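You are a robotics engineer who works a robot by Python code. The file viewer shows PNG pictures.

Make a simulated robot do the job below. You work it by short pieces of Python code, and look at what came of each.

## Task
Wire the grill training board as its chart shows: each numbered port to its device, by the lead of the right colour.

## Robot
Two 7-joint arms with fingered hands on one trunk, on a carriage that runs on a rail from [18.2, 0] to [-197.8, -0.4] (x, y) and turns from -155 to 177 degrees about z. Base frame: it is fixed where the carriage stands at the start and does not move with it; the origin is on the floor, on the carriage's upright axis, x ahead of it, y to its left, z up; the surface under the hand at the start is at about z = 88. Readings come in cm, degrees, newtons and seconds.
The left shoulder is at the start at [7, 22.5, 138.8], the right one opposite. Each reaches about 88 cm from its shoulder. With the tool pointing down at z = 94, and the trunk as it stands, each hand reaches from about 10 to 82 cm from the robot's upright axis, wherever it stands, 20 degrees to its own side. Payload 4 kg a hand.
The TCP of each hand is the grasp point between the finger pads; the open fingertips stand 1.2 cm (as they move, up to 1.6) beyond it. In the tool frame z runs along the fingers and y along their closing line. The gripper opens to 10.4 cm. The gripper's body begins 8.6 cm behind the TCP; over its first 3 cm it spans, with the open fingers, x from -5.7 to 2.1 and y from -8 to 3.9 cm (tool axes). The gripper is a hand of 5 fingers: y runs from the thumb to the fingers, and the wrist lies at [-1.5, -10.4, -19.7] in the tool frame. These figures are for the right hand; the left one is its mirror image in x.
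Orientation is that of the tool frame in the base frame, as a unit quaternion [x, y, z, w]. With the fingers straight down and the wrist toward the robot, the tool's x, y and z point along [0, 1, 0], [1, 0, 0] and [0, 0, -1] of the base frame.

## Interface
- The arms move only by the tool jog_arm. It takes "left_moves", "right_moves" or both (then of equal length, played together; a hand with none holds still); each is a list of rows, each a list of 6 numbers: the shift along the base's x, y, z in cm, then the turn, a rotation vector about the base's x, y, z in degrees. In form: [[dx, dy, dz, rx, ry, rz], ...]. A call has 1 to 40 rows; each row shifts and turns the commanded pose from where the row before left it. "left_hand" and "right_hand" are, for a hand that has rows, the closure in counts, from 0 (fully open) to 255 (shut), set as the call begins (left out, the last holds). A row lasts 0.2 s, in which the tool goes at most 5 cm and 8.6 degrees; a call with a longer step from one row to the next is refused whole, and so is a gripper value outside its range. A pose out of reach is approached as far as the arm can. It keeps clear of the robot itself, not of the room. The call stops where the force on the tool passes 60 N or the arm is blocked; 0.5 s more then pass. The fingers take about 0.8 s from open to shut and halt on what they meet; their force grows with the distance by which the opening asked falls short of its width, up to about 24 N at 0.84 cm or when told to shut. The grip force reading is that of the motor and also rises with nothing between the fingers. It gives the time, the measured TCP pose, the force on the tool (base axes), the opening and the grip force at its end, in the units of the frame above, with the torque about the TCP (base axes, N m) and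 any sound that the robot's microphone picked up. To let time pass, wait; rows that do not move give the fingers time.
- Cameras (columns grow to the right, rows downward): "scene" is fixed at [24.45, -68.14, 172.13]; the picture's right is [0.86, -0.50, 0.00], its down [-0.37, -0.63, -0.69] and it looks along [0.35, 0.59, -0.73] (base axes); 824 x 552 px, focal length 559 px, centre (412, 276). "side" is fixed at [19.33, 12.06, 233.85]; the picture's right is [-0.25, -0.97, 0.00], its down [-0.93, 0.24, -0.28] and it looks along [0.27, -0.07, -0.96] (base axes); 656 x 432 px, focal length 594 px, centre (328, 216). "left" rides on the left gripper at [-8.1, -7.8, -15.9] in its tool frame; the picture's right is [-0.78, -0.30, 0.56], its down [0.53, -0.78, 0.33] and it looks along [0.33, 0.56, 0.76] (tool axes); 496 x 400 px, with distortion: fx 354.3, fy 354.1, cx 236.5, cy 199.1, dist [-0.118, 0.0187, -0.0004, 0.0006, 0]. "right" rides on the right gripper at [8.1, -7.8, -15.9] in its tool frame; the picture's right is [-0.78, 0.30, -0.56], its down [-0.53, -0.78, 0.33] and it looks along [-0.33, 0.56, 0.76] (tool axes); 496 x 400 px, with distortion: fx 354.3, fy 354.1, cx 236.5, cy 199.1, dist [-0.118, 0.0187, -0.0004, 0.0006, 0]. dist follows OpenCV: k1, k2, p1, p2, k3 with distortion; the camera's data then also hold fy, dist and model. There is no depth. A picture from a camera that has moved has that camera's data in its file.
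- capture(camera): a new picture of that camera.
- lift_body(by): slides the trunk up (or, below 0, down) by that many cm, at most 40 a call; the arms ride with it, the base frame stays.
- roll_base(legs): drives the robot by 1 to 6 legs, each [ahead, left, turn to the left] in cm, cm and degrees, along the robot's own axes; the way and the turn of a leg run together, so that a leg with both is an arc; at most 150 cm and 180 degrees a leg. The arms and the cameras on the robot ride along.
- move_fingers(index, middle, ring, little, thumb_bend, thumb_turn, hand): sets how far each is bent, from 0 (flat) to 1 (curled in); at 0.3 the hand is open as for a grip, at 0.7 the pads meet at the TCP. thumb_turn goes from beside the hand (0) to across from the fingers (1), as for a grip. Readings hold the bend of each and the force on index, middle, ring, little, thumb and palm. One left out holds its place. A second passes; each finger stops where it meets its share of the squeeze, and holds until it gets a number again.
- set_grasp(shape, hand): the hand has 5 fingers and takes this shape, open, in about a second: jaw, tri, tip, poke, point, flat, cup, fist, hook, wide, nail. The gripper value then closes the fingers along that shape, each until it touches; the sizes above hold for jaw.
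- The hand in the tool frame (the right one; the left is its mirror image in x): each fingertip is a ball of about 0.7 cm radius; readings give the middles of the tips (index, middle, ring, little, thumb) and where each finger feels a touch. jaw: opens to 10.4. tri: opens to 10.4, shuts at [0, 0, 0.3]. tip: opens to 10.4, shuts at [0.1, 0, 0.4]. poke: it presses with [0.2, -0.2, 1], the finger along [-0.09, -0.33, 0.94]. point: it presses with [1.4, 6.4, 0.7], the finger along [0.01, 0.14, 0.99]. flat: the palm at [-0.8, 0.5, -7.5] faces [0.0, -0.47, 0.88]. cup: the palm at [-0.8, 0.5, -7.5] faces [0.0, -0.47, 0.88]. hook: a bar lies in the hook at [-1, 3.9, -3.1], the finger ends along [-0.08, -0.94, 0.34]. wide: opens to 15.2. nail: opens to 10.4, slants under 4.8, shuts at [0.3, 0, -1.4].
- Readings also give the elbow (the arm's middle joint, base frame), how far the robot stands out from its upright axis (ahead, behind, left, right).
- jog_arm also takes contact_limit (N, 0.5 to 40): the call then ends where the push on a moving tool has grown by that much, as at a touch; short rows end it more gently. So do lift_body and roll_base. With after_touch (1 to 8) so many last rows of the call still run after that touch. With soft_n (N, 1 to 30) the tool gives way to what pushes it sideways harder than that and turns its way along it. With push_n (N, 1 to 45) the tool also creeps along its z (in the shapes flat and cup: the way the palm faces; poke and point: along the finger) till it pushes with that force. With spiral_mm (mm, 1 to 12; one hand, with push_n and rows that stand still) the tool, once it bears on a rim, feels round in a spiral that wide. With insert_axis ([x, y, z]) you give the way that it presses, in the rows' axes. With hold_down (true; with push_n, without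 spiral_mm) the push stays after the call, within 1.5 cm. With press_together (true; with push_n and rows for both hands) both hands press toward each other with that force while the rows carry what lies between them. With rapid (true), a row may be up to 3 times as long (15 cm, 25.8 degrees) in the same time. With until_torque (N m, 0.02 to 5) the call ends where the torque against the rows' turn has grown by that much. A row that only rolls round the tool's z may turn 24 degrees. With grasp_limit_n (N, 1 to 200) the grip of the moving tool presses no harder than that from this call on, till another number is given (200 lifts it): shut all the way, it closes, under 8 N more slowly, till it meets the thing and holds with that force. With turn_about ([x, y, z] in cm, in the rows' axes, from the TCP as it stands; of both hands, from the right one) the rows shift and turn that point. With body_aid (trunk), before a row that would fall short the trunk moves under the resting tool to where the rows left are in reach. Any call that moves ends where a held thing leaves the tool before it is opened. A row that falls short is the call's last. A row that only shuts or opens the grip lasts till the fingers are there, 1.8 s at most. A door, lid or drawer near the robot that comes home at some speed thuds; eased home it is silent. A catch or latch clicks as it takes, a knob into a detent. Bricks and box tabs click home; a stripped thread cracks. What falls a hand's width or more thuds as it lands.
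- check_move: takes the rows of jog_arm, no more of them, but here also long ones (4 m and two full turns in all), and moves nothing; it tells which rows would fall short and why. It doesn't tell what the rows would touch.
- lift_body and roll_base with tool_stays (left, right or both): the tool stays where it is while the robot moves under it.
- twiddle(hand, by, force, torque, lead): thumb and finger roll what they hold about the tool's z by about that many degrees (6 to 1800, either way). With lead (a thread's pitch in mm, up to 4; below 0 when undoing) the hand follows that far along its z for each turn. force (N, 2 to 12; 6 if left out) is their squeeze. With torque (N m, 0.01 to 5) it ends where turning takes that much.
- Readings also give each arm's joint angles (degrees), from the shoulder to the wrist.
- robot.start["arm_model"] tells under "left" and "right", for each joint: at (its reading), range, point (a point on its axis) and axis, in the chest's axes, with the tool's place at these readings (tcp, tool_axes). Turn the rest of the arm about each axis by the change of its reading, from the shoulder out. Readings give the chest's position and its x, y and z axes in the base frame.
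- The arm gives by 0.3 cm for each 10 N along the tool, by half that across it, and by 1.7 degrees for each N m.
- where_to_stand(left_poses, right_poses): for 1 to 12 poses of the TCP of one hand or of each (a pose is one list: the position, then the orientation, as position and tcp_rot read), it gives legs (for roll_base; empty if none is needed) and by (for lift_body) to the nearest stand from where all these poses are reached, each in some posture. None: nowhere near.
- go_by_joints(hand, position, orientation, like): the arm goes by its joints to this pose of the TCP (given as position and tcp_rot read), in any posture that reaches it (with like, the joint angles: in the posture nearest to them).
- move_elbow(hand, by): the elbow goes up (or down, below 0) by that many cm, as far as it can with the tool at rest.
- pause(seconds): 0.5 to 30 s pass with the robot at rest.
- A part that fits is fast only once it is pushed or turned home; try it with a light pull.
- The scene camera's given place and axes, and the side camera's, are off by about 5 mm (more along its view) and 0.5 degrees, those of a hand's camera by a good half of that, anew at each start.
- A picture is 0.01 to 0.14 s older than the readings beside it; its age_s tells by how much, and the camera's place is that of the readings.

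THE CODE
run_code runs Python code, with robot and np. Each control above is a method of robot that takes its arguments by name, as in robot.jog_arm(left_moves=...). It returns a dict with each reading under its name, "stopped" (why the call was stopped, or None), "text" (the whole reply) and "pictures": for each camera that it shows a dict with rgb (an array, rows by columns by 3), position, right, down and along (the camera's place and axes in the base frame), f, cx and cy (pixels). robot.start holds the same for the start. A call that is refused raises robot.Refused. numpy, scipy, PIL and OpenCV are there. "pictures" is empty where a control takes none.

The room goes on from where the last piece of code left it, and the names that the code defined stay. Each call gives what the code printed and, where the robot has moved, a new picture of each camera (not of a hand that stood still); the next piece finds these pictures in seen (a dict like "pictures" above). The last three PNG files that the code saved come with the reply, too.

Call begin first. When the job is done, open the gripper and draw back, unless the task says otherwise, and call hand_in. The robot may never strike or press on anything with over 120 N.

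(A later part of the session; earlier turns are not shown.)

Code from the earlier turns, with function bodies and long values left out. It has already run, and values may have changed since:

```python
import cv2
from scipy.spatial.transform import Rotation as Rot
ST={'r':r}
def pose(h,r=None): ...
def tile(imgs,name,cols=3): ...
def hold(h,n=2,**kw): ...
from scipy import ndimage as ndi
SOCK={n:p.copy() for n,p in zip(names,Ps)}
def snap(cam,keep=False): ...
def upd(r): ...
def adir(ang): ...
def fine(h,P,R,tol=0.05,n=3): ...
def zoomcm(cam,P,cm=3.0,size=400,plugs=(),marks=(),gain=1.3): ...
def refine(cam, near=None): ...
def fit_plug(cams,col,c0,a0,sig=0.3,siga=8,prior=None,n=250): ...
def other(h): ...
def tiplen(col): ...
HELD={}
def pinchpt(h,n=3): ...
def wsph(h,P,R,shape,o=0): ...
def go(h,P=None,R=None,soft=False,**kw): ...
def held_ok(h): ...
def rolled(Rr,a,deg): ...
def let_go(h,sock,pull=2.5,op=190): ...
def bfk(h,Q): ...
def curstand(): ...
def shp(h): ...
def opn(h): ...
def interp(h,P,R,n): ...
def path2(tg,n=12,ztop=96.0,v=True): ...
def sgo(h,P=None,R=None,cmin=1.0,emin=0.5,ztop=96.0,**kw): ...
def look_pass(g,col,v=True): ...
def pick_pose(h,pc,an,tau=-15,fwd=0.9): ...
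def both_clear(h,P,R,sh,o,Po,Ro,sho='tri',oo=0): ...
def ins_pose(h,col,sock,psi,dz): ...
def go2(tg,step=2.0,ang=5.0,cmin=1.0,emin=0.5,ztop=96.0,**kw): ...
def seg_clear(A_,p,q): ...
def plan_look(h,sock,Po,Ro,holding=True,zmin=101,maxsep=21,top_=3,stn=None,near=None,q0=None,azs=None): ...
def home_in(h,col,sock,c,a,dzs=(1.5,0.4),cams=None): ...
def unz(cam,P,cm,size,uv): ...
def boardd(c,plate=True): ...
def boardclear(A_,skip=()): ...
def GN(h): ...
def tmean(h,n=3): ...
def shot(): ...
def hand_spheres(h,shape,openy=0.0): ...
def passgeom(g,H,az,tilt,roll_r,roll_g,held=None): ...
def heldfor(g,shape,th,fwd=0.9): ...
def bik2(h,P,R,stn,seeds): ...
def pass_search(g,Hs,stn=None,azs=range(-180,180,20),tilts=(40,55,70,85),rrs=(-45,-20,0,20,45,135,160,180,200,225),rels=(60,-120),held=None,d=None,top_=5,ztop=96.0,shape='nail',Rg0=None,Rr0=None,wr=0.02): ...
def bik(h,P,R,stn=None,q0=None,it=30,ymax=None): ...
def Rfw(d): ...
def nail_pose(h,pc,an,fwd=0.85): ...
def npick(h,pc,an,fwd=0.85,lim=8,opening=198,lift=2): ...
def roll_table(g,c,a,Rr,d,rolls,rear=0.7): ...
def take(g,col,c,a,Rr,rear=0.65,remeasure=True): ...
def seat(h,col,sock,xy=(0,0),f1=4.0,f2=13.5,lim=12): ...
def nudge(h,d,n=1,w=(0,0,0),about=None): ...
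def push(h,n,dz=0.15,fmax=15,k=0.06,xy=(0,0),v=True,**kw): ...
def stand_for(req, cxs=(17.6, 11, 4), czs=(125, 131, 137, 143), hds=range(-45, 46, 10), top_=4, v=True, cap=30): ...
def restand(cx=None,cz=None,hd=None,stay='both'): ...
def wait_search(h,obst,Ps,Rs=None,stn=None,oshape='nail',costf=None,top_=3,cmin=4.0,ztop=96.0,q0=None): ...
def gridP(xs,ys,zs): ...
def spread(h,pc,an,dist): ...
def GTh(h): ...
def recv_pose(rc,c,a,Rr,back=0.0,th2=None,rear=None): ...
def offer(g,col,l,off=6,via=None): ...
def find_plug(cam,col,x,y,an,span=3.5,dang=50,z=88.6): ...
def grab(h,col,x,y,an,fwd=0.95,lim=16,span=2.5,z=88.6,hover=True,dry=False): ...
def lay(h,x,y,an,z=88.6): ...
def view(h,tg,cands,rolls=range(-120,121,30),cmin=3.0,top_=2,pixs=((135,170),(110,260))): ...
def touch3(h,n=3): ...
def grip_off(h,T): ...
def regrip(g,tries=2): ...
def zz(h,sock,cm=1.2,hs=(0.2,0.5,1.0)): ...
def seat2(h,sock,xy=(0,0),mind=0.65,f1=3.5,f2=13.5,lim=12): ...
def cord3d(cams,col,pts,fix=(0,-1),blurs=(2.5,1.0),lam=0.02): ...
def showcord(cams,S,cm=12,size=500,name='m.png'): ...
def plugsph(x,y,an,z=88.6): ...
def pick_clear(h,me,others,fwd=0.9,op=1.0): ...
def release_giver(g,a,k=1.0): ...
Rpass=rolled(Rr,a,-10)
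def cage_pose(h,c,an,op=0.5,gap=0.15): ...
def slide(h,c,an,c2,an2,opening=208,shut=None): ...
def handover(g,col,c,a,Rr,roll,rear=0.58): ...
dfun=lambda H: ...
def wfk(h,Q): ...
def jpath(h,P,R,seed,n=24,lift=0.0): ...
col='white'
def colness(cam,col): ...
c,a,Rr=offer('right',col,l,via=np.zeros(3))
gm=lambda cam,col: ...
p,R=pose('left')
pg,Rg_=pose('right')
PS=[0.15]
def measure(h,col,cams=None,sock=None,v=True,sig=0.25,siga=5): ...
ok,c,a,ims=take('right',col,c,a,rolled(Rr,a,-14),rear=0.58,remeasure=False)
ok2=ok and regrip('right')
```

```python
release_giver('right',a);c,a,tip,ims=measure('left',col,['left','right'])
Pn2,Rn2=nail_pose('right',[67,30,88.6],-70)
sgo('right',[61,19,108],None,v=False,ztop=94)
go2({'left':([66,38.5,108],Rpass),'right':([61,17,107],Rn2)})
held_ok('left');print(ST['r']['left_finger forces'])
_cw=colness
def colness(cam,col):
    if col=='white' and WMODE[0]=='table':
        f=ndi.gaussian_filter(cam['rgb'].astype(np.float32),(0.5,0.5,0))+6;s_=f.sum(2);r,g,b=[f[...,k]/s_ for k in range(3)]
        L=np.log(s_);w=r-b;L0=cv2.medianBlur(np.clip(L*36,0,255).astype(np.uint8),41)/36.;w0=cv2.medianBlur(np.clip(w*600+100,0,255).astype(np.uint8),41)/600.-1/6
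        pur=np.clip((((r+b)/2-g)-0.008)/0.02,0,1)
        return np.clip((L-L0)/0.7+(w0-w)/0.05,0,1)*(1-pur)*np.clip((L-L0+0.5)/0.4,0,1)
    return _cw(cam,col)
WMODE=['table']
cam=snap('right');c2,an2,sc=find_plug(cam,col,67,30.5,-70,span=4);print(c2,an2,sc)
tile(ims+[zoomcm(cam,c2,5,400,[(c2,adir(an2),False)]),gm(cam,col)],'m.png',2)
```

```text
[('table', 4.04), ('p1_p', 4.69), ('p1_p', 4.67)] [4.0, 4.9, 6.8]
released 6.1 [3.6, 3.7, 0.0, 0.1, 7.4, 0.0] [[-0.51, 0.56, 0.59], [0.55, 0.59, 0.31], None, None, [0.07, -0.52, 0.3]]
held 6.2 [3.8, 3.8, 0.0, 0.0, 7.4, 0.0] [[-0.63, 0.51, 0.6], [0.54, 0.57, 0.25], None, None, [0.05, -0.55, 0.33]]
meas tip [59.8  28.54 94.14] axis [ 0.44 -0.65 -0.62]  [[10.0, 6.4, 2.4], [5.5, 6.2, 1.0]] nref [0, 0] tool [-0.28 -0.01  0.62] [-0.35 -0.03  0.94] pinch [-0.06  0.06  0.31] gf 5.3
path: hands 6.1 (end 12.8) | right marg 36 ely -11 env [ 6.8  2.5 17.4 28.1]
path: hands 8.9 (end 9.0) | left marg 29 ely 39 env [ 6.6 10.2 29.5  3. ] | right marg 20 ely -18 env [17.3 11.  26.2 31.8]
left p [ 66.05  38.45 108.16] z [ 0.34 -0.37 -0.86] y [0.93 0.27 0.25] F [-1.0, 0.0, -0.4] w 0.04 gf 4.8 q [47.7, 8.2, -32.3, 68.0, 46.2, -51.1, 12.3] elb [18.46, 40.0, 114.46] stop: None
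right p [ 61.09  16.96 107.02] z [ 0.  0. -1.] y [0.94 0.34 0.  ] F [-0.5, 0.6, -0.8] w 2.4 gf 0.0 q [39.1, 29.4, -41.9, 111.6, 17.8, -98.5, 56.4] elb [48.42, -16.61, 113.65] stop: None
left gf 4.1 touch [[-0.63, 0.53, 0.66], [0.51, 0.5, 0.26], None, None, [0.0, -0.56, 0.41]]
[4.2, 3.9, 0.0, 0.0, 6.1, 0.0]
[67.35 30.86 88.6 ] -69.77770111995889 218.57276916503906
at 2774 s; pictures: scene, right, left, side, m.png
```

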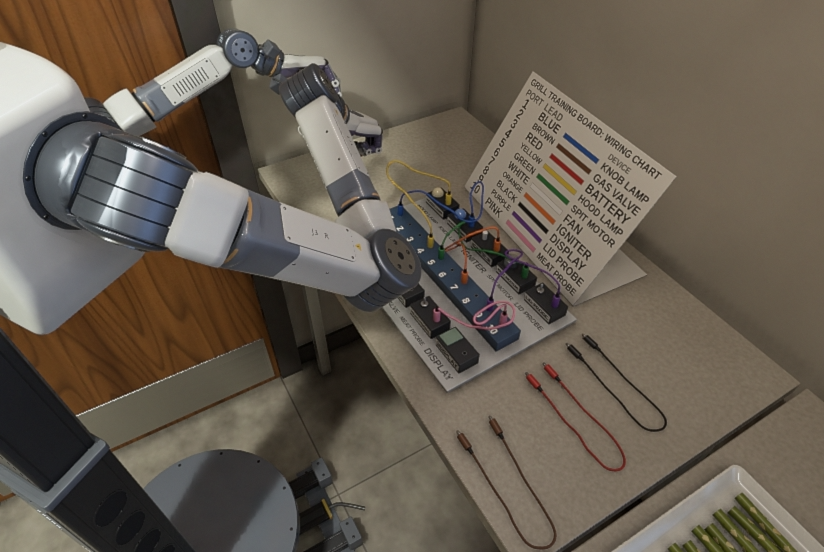

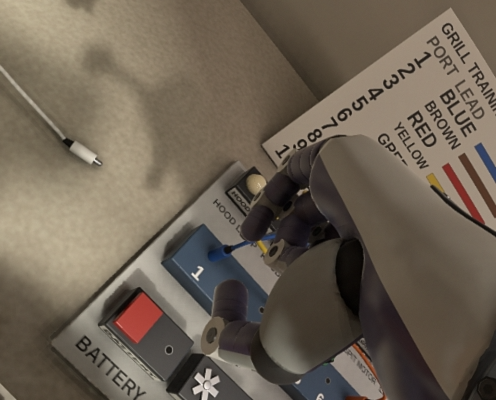

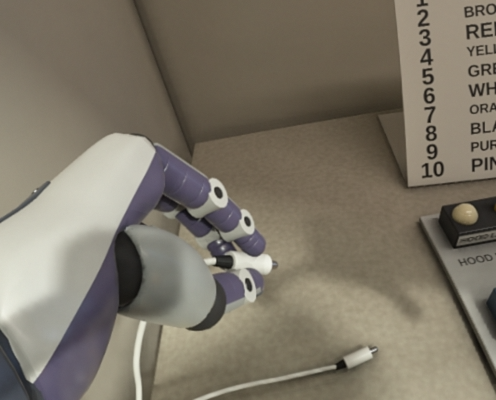

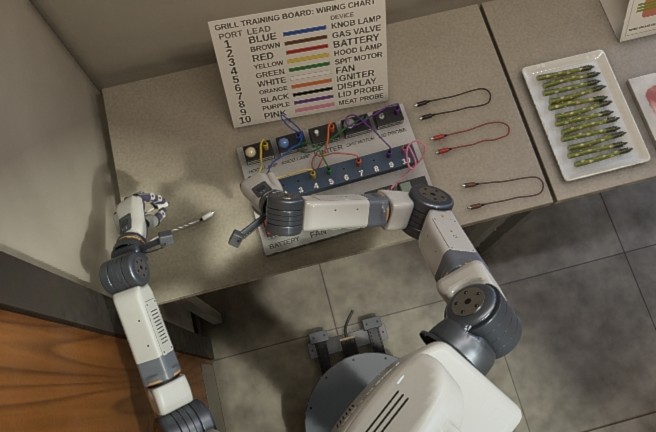

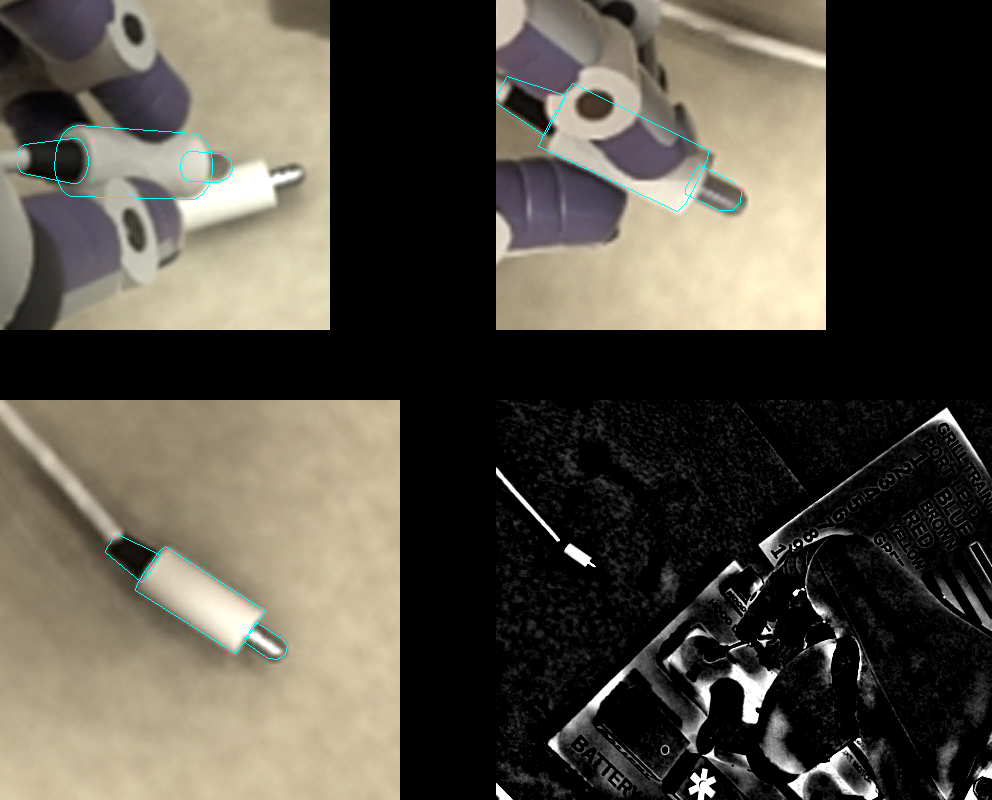

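```python
P,R=nail_pose('right',c2,an2,0.85)
sgo('right',P+[-1.5,-4,8],R,ztop=93,v=False,right_hand=198)
sgo('right',P+[0,-0.8,4.5],R,ztop=93,v=False)
c2,an2=grab('right',col,c2[0],c2[1],an2,fwd=0.85,hover=False,dry=True,span=3.5)
```

```text
path: hands 6.0 (end 6.0) | right marg 17 ely -10 env [ 8.   6.3 20.7 23. ]
path: hands 3.7 (end 3.7) | right marg 34 ely -6 env [ 4.5  6.4 18.7 19.8]
plug [70.11 31.8  88.6 ] -72.3 274 [('plate', 6.83), ('strip', 8.9)]
NOT PICKED
at 2782 s; pictures: scene, right, side, m.png
```

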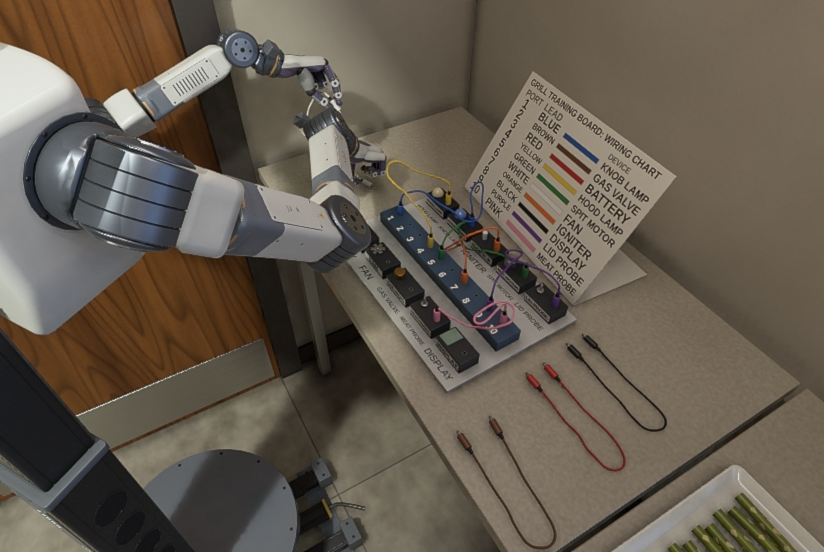

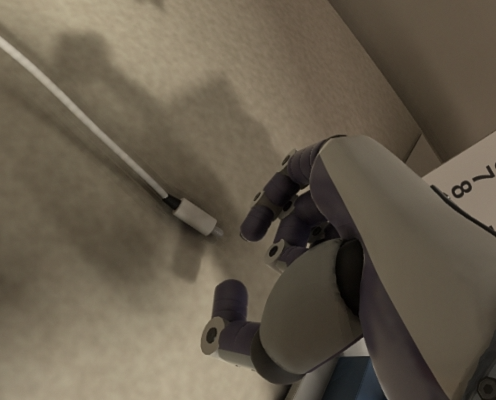

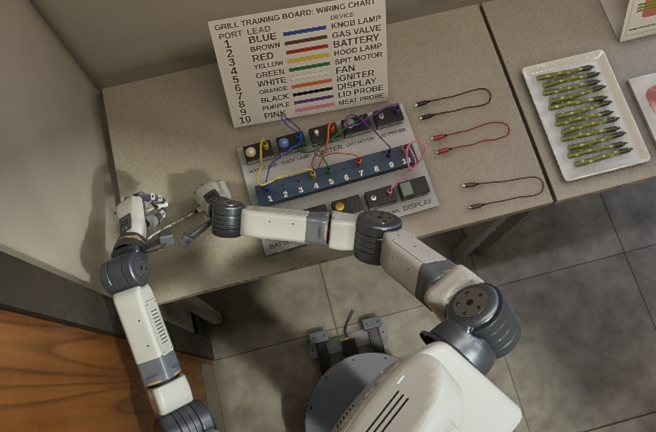

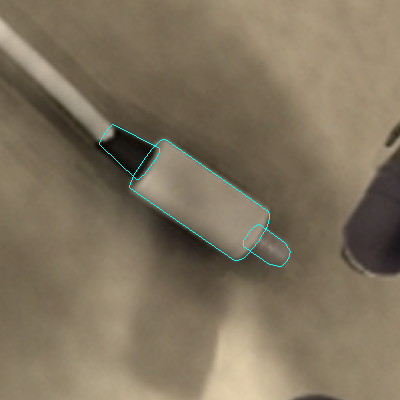

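```python
hold('right',5);cam=snap('right');c3,an3,sc=find_plug(cam,col,c2[0],c2[1],an2,span=2);print(c3-c2,an3,sc)
P,R=nail_pose('right',c3,an3,0.85);cl,info=path2({'right':(P+[0,0,2.5],R)},ztop=92)
if np.linalg.norm(c3-c2)<0.15 and cl.min()>1.2:
    c2,an2=grab('right',col,c3[0],c3[1],an3,fwd=0.82,hover=False)
```

```text
[0.08 0.03 0.  ] -72.1455438316108 281.7945556640625
path: hands 2.1 (end 2.1) | right marg 28 ely -2 env [ 2.5  7.1 16.3 17.6]
plug [70.2  31.83 88.6 ] -72.2 283 [('plate', 6.88), ('strip', 8.96)]
low [0.05 0.08 0.49] {'right_mean force': [-0.14, -0.05, 0.43], 'right_finger forces': [0.1, 0.0, 0.1, 0.0, 0.1, 0.0]}
down [0.05 0.09 0.06] {'right_mean force': [0.3, -0.57, 1.53], 'right_finger forces': [3.0, 0.1, 0.1, 0.0, 0.0, 0.1], 'right_touch': [[0.57, 1.55, -0.74], None, None, None, None]}
shut [0.06 0.09 0.08] 0.73 4.8 {'right_mean force': [0.85, -0.1, 3.39], 'right_finger forces': [8.2, 0.1, 0.0, 0.0, 5.4, 0.0], 'right_touch': [[0.54, 0.59, -1.07], None, None, None, [0.24, -1.0, -1.36]]}
lifted 0.41 16.5 {'right_mean force': [0.08, 0.01, 0.13], 'right_finger forces': [16.7, 0.1, 0.0, 0.1, 16.5, 0.1], 'right_touch': [[0.3, 0.31, -1.2], None, None, None, [0.34, -0.94, -1.3]]} (array([ 1.03, -0.18, -1.33]), array([-1.,  0.,  0.]))
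at 2794 s; pictures: scene, right, side, m.png
```

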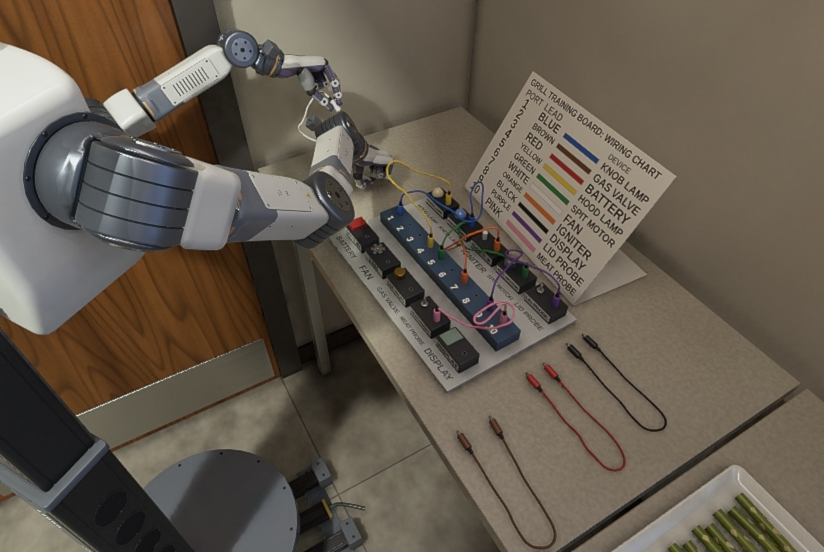

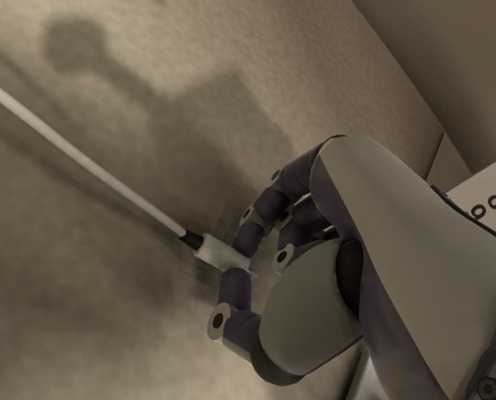

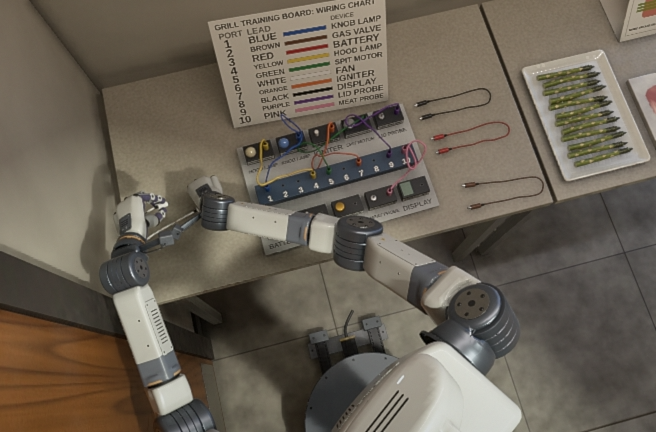

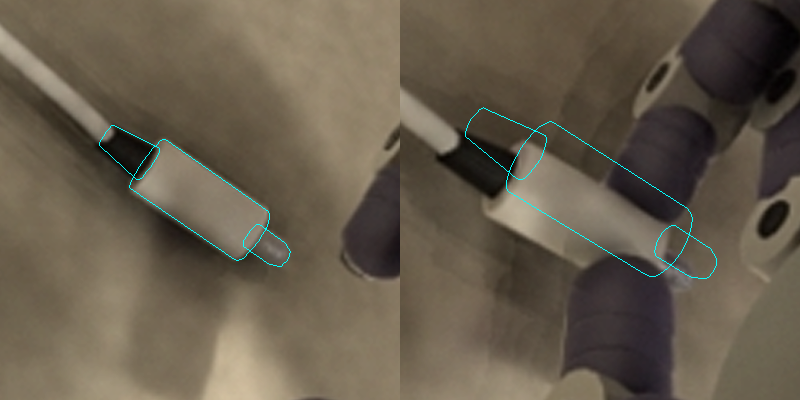

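```python
WMODE[0]='hand'
HELD['right']=(np.array([1.2,-0.55,-1.2]),np.array([-1.,0,0]))
go2({'left':([65.5,37.5,113],None),'right':([68,28,97],None)},step=1.2,ztop=93)
go2({'left':([63,31,119],None),'right':([63,19,109],None)},step=1.5,ztop=93)
held_ok('right');held_ok('left')
for sock in('fan','p6'):
    for psi in(-10,0,10,20,30):
        P,R=ins_pose('left',col,sock,psi,-0.9);print(sock,psi,[boardclear(wsph('left',P,R,'tri',o),skip=[sock,'strip' if sock=='p6' else '']) for o in(0.3,1.0)])
P,R=ins_pose('left',col,'fan',10,0);P4,R4=ins_pose('left',col,'p6',5,0)
stand_for([('left',P,R),('left',P+[0,0,8],R)],cxs=(8,4,0,-4),czs=(137,140,143),hds=range(-25,21,5),cap=40)
stand_for([('left',P4,R4),('left',P4+[0,0,8],R4)],cxs=(14,11,8,4),czs=(137,140,143),hds=range(-25,21,5),cap=40)
```

```text
path: hands 2.3 (end 2.7) | left marg 27 ely 38 env [18.8 23.2 32.5  3. ] | right marg 27 ely -1 env [ 1.4  7.1 15.7 17.6]
left p [ 65.58  37.43 112.91] z [ 0.34 -0.37 -0.86] y [0.93 0.27 0.25] F [0.1, 0.4, 0.2] w 0.0 gf 3.7 q [46.3, 0.9, -19.9, 74.0, 36.5, -63.1, 10.2] elb [20.4, 36.61, 113.91] stop: None
right p [67.9  27.87 97.08] z [-0.  0. -1.] y [ 0.95  0.31 -0.  ] F [-0.1, -0.8, -0.3] w 0.36 gf 16.4 q [45.1, 12.5, -46.0, 73.0, 9.2, -77.0, 54.3] elb [47.36, -6.54, 113.4] stop: None
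path: hands 2.8 (end 4.7) | left marg 25 ely 38 env [23.6 25.7 34.2  4. ] | right marg 16 ely -7 env [ 9.7  9.3 20.7 20.6]
left p [ 62.93  31.   119.03] z [ 0.34 -0.37 -0.86] y [0.93 0.27 0.25] F [-0.7, 0.5, 0.3] w 0.0 gf 3.4 q [44.7, -3.4, -20.9, 88.8, 28.5, -74.8, 20.3] elb [21.16, 34.3, 113.23] stop: None
right p [ 62.99  19.08 108.92] z [-0.  0. -1.] y [ 0.95  0.31 -0.  ] F [-0.8, 0.3, 0.3] w 0.32 gf 15.9 q [42.9, 24.9, -40.0, 106.0, 17.0, -100.6, 54.2] elb [49.33, -13.62, 113.98] stop: None
right gf 15.8 touch [[0.33, 0.36, -1.04], None, None, None, [0.17, -0.87, -1.27]]
left gf 4.4 touch [[-0.56, 0.54, 0.6], [0.47, 0.43, 0.28], None, None, [-0.01, -0.45, 0.44]]
fan -10 [[('fan_f', 0.86), ('gas', 2.31)], [('fan_f', 1.09), ('gas', 2.41)]]
fan 0 [[('fan_f', 1.11), ('gas', 2.1)], [('fan_f', 1.46), ('gas', 2.09)]]
fan 10 [[('fan_f', 1.38), ('gas_f', 1.68)], [('fan_f', 1.58), ('gas', 1.8)]]
fan 20 [[('fan_f', 1.17), ('gas_f', 1.25)], [('fan_f', 1.22), ('gas_f', 1.38)]]
fan 30 [[('gas_f', 0.86), ('fan_f', 0.93)], [('fan_f', 0.85), ('gas_f', 0.87)]]
p6 -10 [[('p5_p', 1.76), ('p7_p', 1.95)], [('p5_p', 2.0), ('p7_p', 2.28)]]
p6 0 [[('p7_p', 1.95), ('p5_p', 2.03)], [('p7_p', 2.33), ('p5_p', 2.38)]]
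p6 10 [[('p7_p', 1.48), ('p5_p', 2.31)], [('p7_p', 1.8), ('p5_p', 2.56)]]
p6 20 [[('p7_p', 1.01), ('p5_p', 2.15)], [('p7_p', 1.25), ('p5_p', 2.2)]]
p6 30 [[('p7_p', 0.56), ('p5_p', 1.91)], [('p7_p', 0.69), ('p5_p', 1.84)]]
[ -4. 143.  -5.] [35. 34.]
[ -4. 143. -10.] [41. 32.]
[  0. 143.   0.] [32. 31.]
[ -4. 140. -10.] [38. 31.]
[  4. 143. -15.] [32. 31.]
[  4. 143. -20.] [37. 28.]
[  4. 140. -10.] [28. 30.]
[  4. 137. -10.] [30. 28.]
at 2805 s; pictures: scene, right, left, side
```

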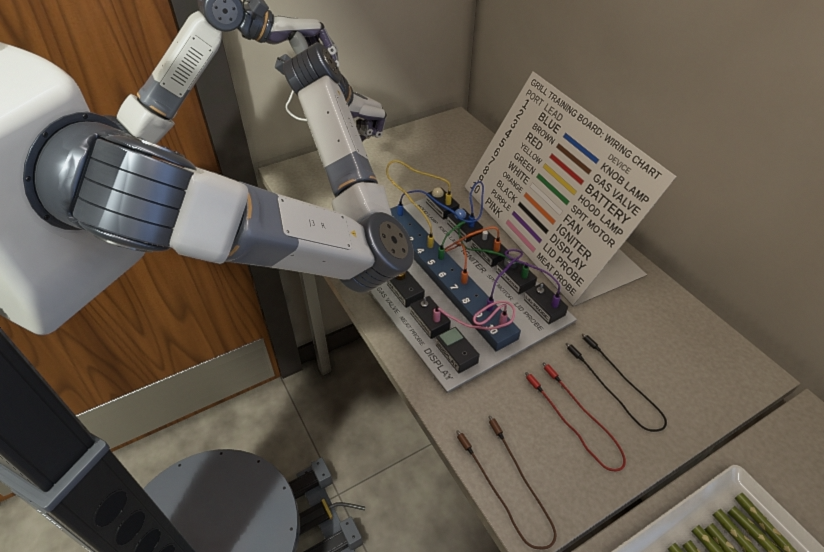

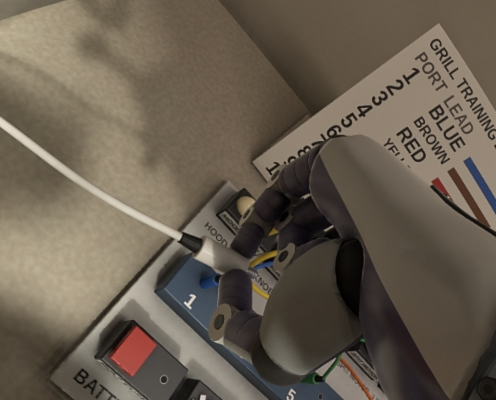

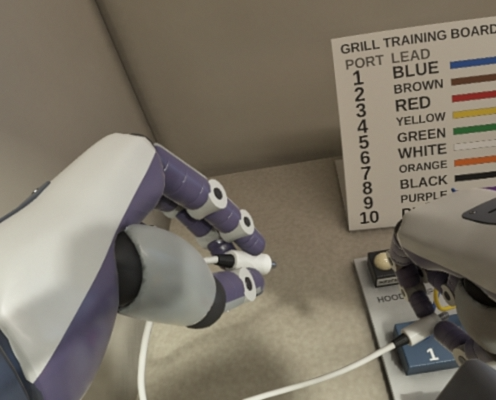

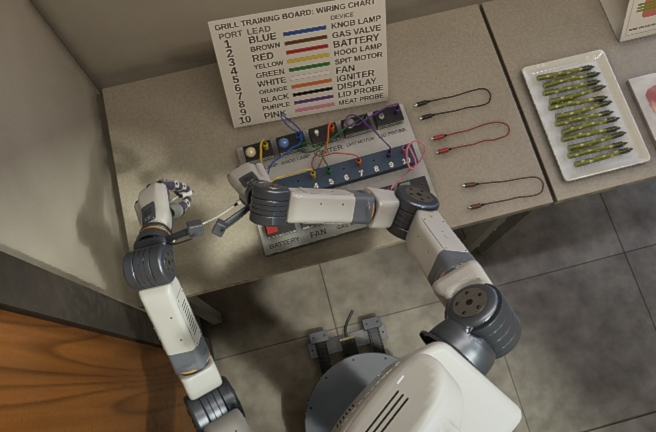

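```python
upd(robot.lift_body(by=6));h0=ST['r']['robot x, y, heading'][2];dx=-9
upd(robot.roll_base(legs=[[dx*np.cos(np.radians(h0)),-dx*np.sin(np.radians(h0)),0]]));print(ST['r']['left_elbow'])
upd(robot.roll_base(legs=[[0,0,-22]]))
held_ok('right');held_ok('left');print(curstand(),pose('left')[0],pose('right')[0])
P,R=ins_pose('left',col,'fan',10,3)
o=plan_look('right','fan',P,R,stn=(-4,142,-5),top_=0,azs=range(-175,-59,10),maxsep=22,zmin=98)
Rn=pose('right')[1]
for x in o[:14]: print('%.1f'%x[0],x[1].round(1),x[3],'sin %.2f occ %.1f env %.1f clr %.1f'%x[4:8],'cord',x[2][:,0].round(2),'rot %.0f'%np.degrees(Rot.from_matrix(x[2]@Rn.T).magnitude()),x[8].round())
```

```text
[11.86, 33.79, 119.08]
right gf 15.8 touch [[0.33, 0.23, -1.14], None, None, None, [0.24, -0.92, -1.29]]
left gf 4.5 touch [[-0.61, 0.51, 0.61], [0.55, 0.47, 0.28], None, None, [0.0, -0.51, 0.4]]
(np.float64(-4.12), np.float64(142.03), np.float64(11.303190472147458)) [ 61.37   7.16 125.02] [ 56.84  -3.81 114.95]
4.9 [47.6 -4.1 99.4] (32, -175, 12, 30) sin 0.77 occ 3.6 env 8.8 clr 3.1 cord [-0.2   0.98 -0.06] rot 64 [ 11.  20. -64.  86. -98. -48. 118.]
5.4 [43.5 -5.2 98.4] (36, -175, 12, 0) sin 0.77 occ 3.6 env 12.1 clr 5.5 cord [-0.24  0.87 -0.43] rot 57 [ 18.  27. -76. 102. -63. -55.  70.]
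5.4 [ 43.7  -4.4 100.2] (36, -175, 12, 30) sin 0.77 occ 3.6 env 12.7 clr 5.3 cord [-0.2   0.98 -0.06] rot 64 [  8.  24. -66.  93. -98. -50. 114.]
5.5 [ 44.   -1.7 102.6] (36, -175, 12, 0) sin 0.77 occ 3.6 env 13.5 clr 3.5 cord [-0.29  0.79 -0.54] rot 73 [ 20.  27. -78. 101. -77. -49.  74.]
5.6 [ 43.9  -3.3 101.4] (36, -175, 12, -30) sin 0.77 occ 3.6 env 12.6 clr 3.4 cord [-0.29  0.52 -0.81] rot 77 [ 31.  24. -89. 105. -48. -66.  37.]
5.6 [49.9  6.  98.9] (28, -165, 12, -90) sin 0.71 occ 3.6 env 6.4 clr 4.1 cord [-0.15 -0.51 -0.85] rot 137 [  51.   13. -104.   89.  -23.  -47.  -16.]
5.7 [ 47.6   3.7 102.2] (32, -175, 12, -90) sin 0.77 occ 3.6 env 9.4 clr 3.3 cord [-0.21 -0.48 -0.85] rot 127 [  47.    5. -105.   89.  -28.  -78.  -14.]
5.8 [46.5  7.9 98.9] (32, -175, 12, -90) sin 0.77 occ 3.6 env 8.9 clr 4.4 cord [-0.21 -0.59 -0.78] rot 137 [  48.    5. -106.   88.  -19.  -65.  -23.]
5.8 [ 50.5   4.8 100.1] (28, -165, 12, -120) sin 0.71 occ 3.6 env 5.8 clr 3.8 cord [ 0.01 -0.8  -0.6 ] rot 154 [  50.    5. -110.   82.  -29.  -66.  -32.]
5.9 [43.9 -5.5 99.4] (36, -175, 20, 60) sin 0.70 occ 3.1 env 12.0 clr 5.0 cord [-0.03  0.91  0.42] rot 59 [ -1.  17. -53.  94. -92. -48. 130.]
5.9 [45.2 -7.7 99.4] (36, -165, 12, 30) sin 0.71 occ 3.6 env 11.1 clr 4.2 cord [-0.34  0.94  0.07] rot 66 [   6.   28.  -57.   90. -112.  -40.  140.]
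6.0 [49.9  3.7 99.6] (28, -155, 12, -90) sin 0.65 occ 3.8 env 6.9 clr 3.5 cord [-0.13 -0.42 -0.9 ] rot 138 [  52.   22. -102.   92.  -30.  -30.   -9.]
6.0 [ 45.3  -6.5 100.8] (36, -165, 12, -30) sin 0.71 occ 3.6 env 11.3 clr 3.2 cord [-0.38  0.55 -0.74] rot 78 [ 26.  34. -80. 107. -53. -45.  45.]
6.1 [ 47.9   0.8 102.3] (32, -165, 12, -90) sin 0.71 occ 3.6 env 9.5 clr 3.4 cord [-0.16 -0.41 -0.9 ] rot 128 [  48.   17. -104.   98.  -33.  -65.   -9.]
at 2811 s; pictures: scene, right, left, side
```

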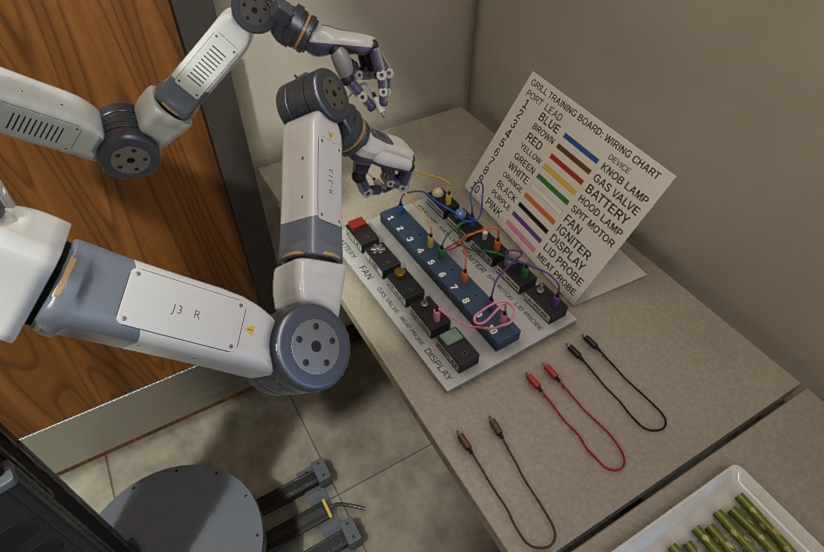

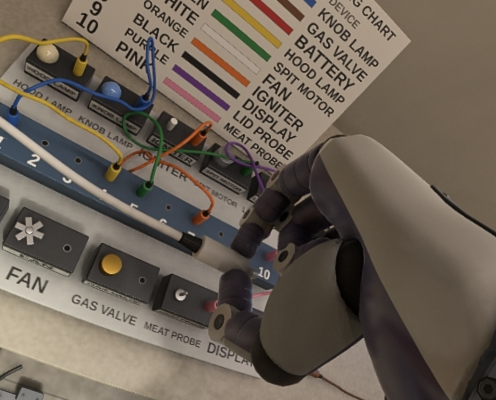

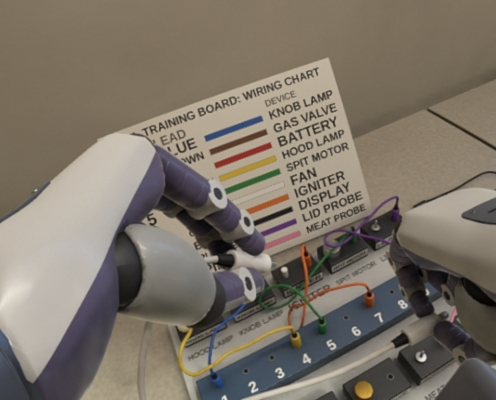

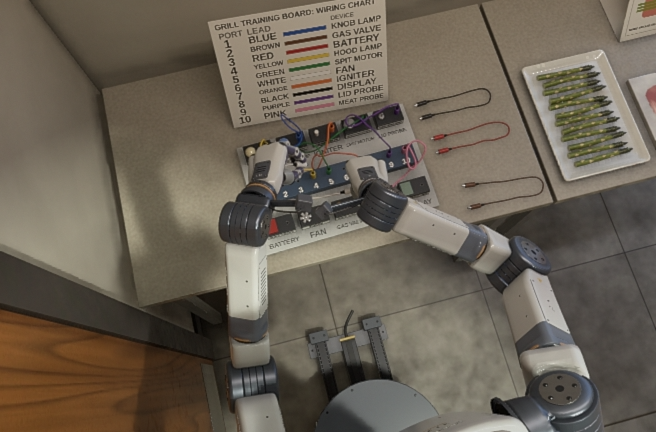

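```python
Lk=o[1]
go2({'left':(P+[0,3,15],R),'right':([49,-9,106],None)},step=1.5,ang=4)
restand(cx=-4,cz=142,hd=-4)
go2({'left':(P+[0,0,5],R),'right':(Lk[1]+[0,0,1],Lk[2])},step=1.5,ang=4)
held_ok('right');held_ok('left')
c,a,tip,ims=measure('left',col,['left','right'],'fan');tile(ims,'m.png')
```

```text
path: hands 3.2 (end 3.2) | left marg 20 ely 28 env [23.6 15.6 34.2 17.5] | right marg 15 ely -30 env [18.7 12.5 38.2 45.4]
left p [ 60.09   6.   112.79] z [ 0.09  0.34 -0.94] y [ 0.99 -0.17  0.03] F [-0.3, 0.0, -0.3] w 0.0 gf 4.1 q [56.5, -3.3, -59.9, 73.8, 8.9, -85.3, 29.9] elb [27.42, 25.44, 124.14] stop: None
right p [ 48.94  -8.93 105.97] z [-0.  0. -1.] y [ 1.   -0.06 -0.  ] F [-0.7, -0.5, -0.4] w 0.3 gf 15.8 q [23.7, 35.7, -40.4, 119.1, 11.6, -92.2, 60.6] elb [23.33, -36.53, 116.99] stop: None
stand [ -4.1 142.   -4. ] elbows [31.27, 28.35, 122.13] [20.12, -33.76, 115.8]
path: hands 3.0 (end 9.2) | left marg 22 ely 28 env [13.6  5.6 29.3 17.1] | right marg 25 ely -34 env [15.6 12.3 40.6 48.8]
left p [ 60.2    2.93 102.89] z [ 0.09  0.34 -0.94] y [ 0.98 -0.17  0.03] F [-0.1, 0.8, 0.6] w 0.0 gf 4.1 q [45.0, 11.2, -57.9, 79.3, 2.2, -81.7, 39.5] elb [29.08, 25.33, 119.14] stop: None
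right p [43.38 -5.17 99.59] z [ 0.75 -0.11 -0.65] y [0.61 0.48 0.63] F [0.5, -0.1, -0.6] w 0.29 gf 15.5 q [19.4, 28.8, -77.4, 104.2, -61.0, -57.3, 70.0] elb [11.05, -38.42, 113.18] stop: None
right gf 16.2 touch [[0.25, 0.22, -1.11], None, None, None, [0.33, -0.89, -1.24]]
left gf 4.6 touch [[-0.6, 0.54, 0.61], [0.5, 0.55, 0.26], None, None, [-0.02, -0.5, 0.4]]
meas tip [60.15  3.06 99.89] axis [-0.03  0.06 -1.  ] ('off', array([-0.03,  0.17,  7.89])) [[7.5, 7.0, 1.9], [2.2, 5.8, 0.2]] nref [6, 0] tool [-0.28 -0.01  0.72] [-0.3  -0.07  0.95] pinch [-0.01  0.09  0.34] gf 4.4
at 2825 s; pictures: scene, right, left, side, m.png
```

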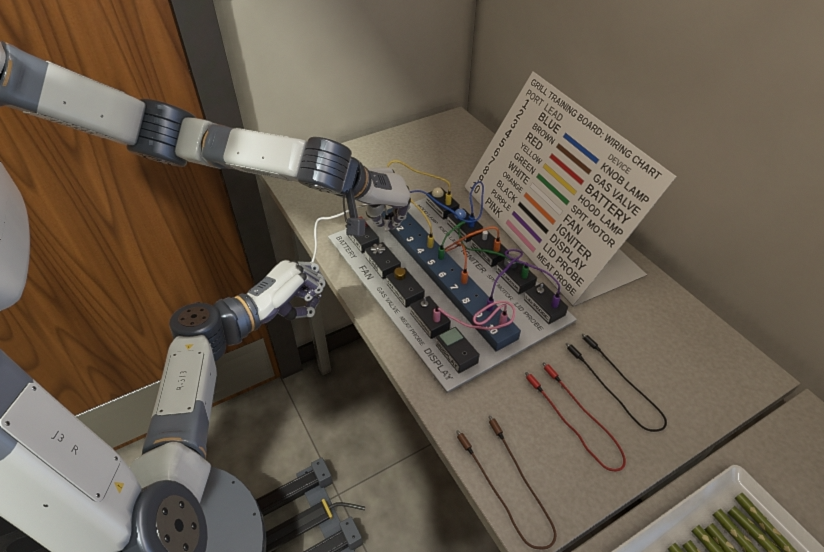

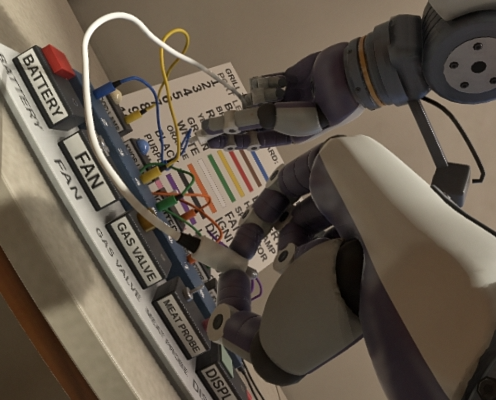

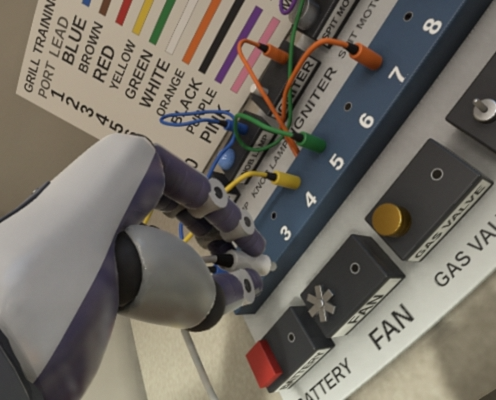

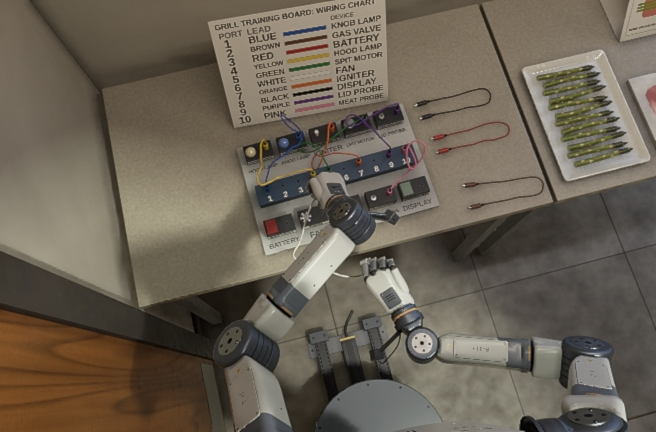

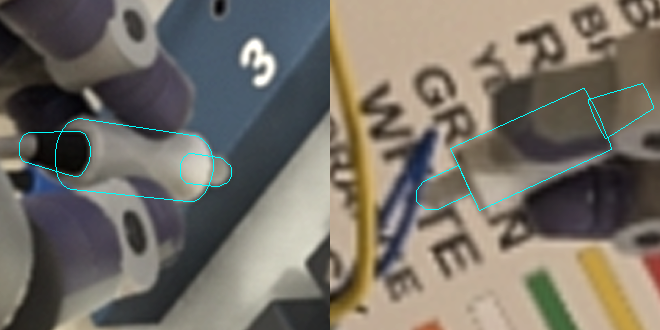

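```python
def orbit(h,tg,rv):
    p,Rn=pose(h);dR=Rot.from_rotvec(rv,degrees=True).as_matrix();return np.array(tg)+dR@(p-np.array(tg)),dR@Rn
Po,Ro=orbit('right',SOCK['fan'],[0,8,0])
sgo('right',Po,Ro,step=1,ang=3,v=False)
c,a,ims=home_in('left',col,'fan',c,a,dzs=(3.5,1.4))
tile(ims+zz('left','fan',2.0,(0.5,1.0,1.5,2.0)),'m.png',2)
```

```text
path: hands 5.7 (end 5.7) | right marg 34 ely -38 env [92.  13.9 44.6 50.3]
meas tip [60.39  2.85 95.43] axis [ 0.06  0.03 -1.  ] ('off', array([ 0.21, -0.04,  3.43])) [[7.9, 3.3, 2.0], [2.6, 5.1, 0.0]] nref [4, 1] tool [-0.37  0.04  0.71] [-0.27 -0.01  0.96] pinch [-0.01  0.11  0.41] gf 4.5
meas tip [60.03  2.91 93.4 ] axis [-0.04  0.   -1.  ] ('off', array([-0.15,  0.02,  1.4 ])) [[7.9, 7.9, 1.5], [1.9, 7.8, 0.2]] nref [4, 0] tool [-0.38  0.04  0.63] [-0.27 -0.05  0.96] pinch [-0.03  0.09  0.41] gf 4.1
at 2832 s; pictures: scene, right, left, side, m.png
```

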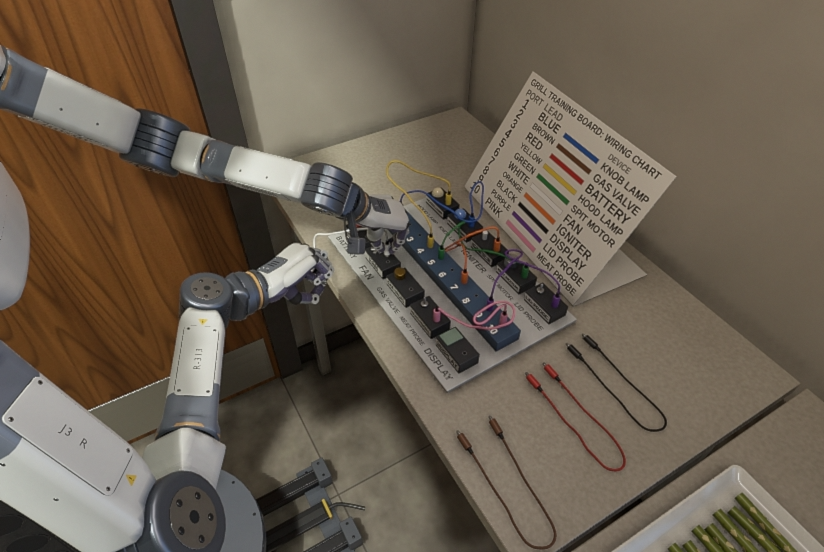

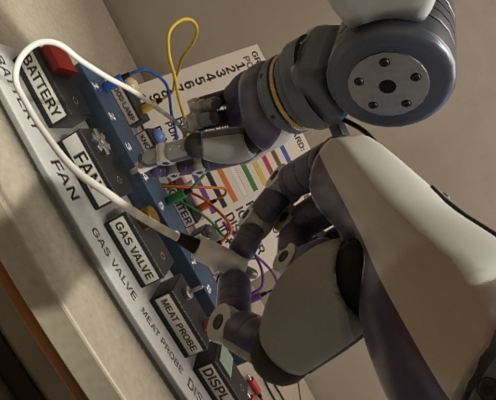

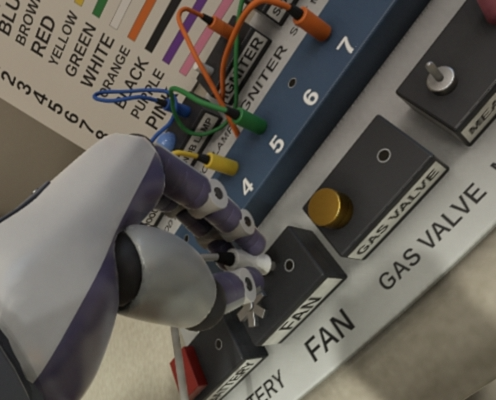

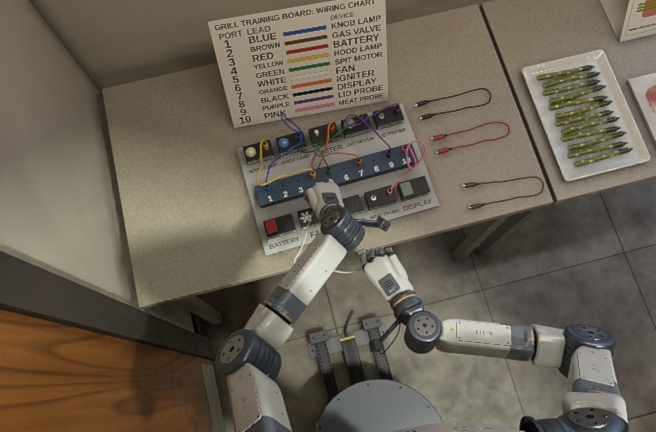

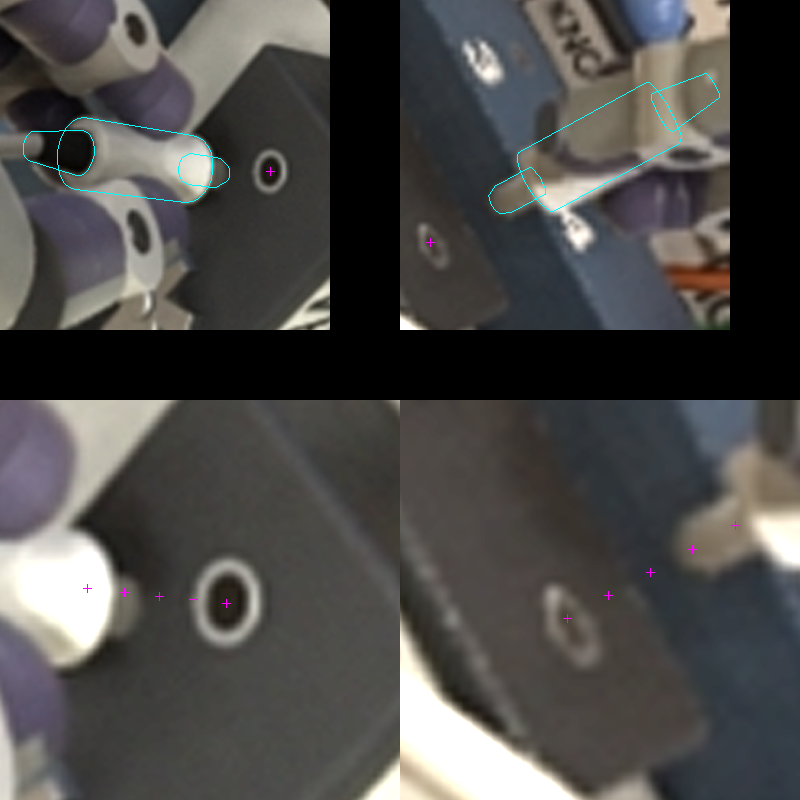

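```python
p,R=pose('left');fine('left',p+[0.13,-0.07,-1.0],R);hold('left',1)
print(pose('left')[0]-p)
tile(zz('left','fan',1.2),'m.png',2)
```

```text
[ 0.28 -0.08 -1.03]
at 2834 s; pictures: scene, left, side, m.png
```

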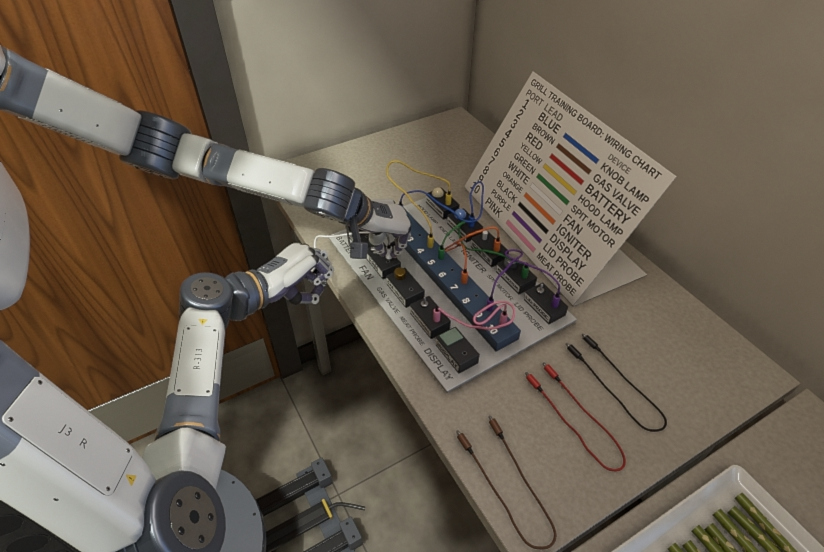

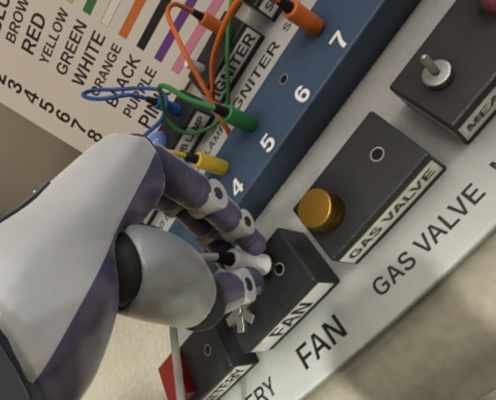

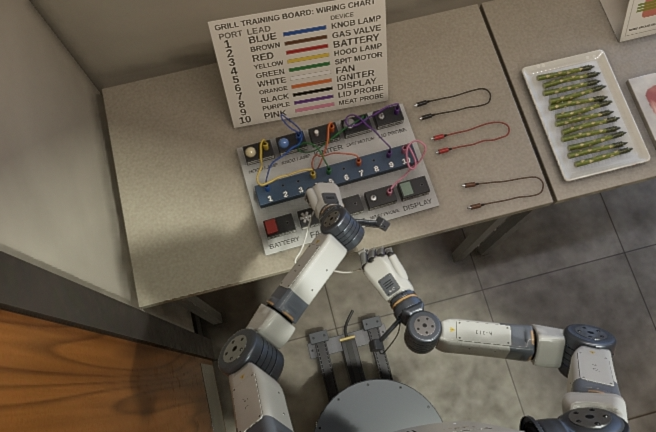

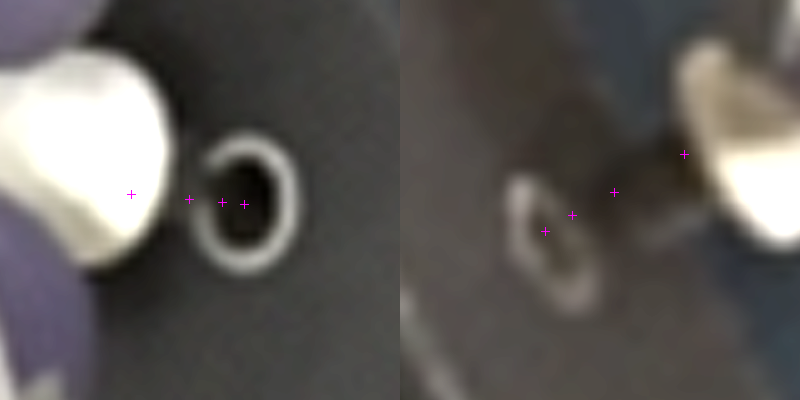

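```python
s=seat2('left','fan',xy=(-0.12,0.03),mind=0.6,f2=15)
tile(zz('left','fan',2.0),'m.png',2)
if s:
    print(let_go('left','fan'))
    p=pose('left')[0]
    go('left',p+[0,-1.0,4],None,step=1,v=False,contact_limit=3)
    go('left',[60,3,110],None,step=1.5,v=False,contact_limit=3);held_ok('right')
```

```text
entered 0.72 {'left_mean force': [-0.74, -0.39, 4.06], 'left_finger forces': [5.0, 5.2, 0.0, 0.0, 7.7, 0.0], 'left_touch': [[-0.65, 0.45, 0.47], [0.52, 0.47, 0.06], None, None, [-0.03, -0.49, 0.42]]}
0 [60.2   2.99 94.58] F [-0.95 -0.63  4.72] ff [6.3, 6.3, 13.1] ty [0.49, 0.49, -0.35]
1 [60.2   3.04 94.48] F [-0.26 -0.6   6.02] ff [7.1, 6.4, 12.8] ty [0.55, 0.6, -0.36]
2 [60.29  3.   94.39] F [ 0.11 -0.81  7.08] ff [7.7, 6.5, 13.2] ty [0.48, 0.54, -0.37]
3 [60.26  2.94 94.39] F [-0.78 -0.14  8.54] ff [8.7, 8.2, 14.0] ty [0.49, 0.63, -0.43]
4 [60.24  2.93 94.37] F [-0.68 -0.88  9.76] ff [8.4, 8.4, 14.4] ty [0.41, 0.57, -0.41]
5 [60.23  2.9  94.34] F [-0.21  0.09 10.91] ff [8.1, 8.6, 14.6] ty [0.51, 0.58, -0.44]
6 [60.04  2.85 94.22] F [-1.2  -0.23 13.74] ff [7.8, 9.1, 15.4] ty [0.52, 0.59, -0.38]
7 [60.02  2.85 94.19] F [-0.52  0.15 14.4 ] ff [8.0, 9.0, 15.4] ty [0.5, 0.57, -0.38]
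8 [60.1   2.77 94.18] F [-0.51  0.48 16.93] ff [7.8, 10.2, 15.5] ty [0.37, 0.64, -0.39]
NO SNAP travel 1.14
at 2849 s; pictures: scene, left, side, m.png
```

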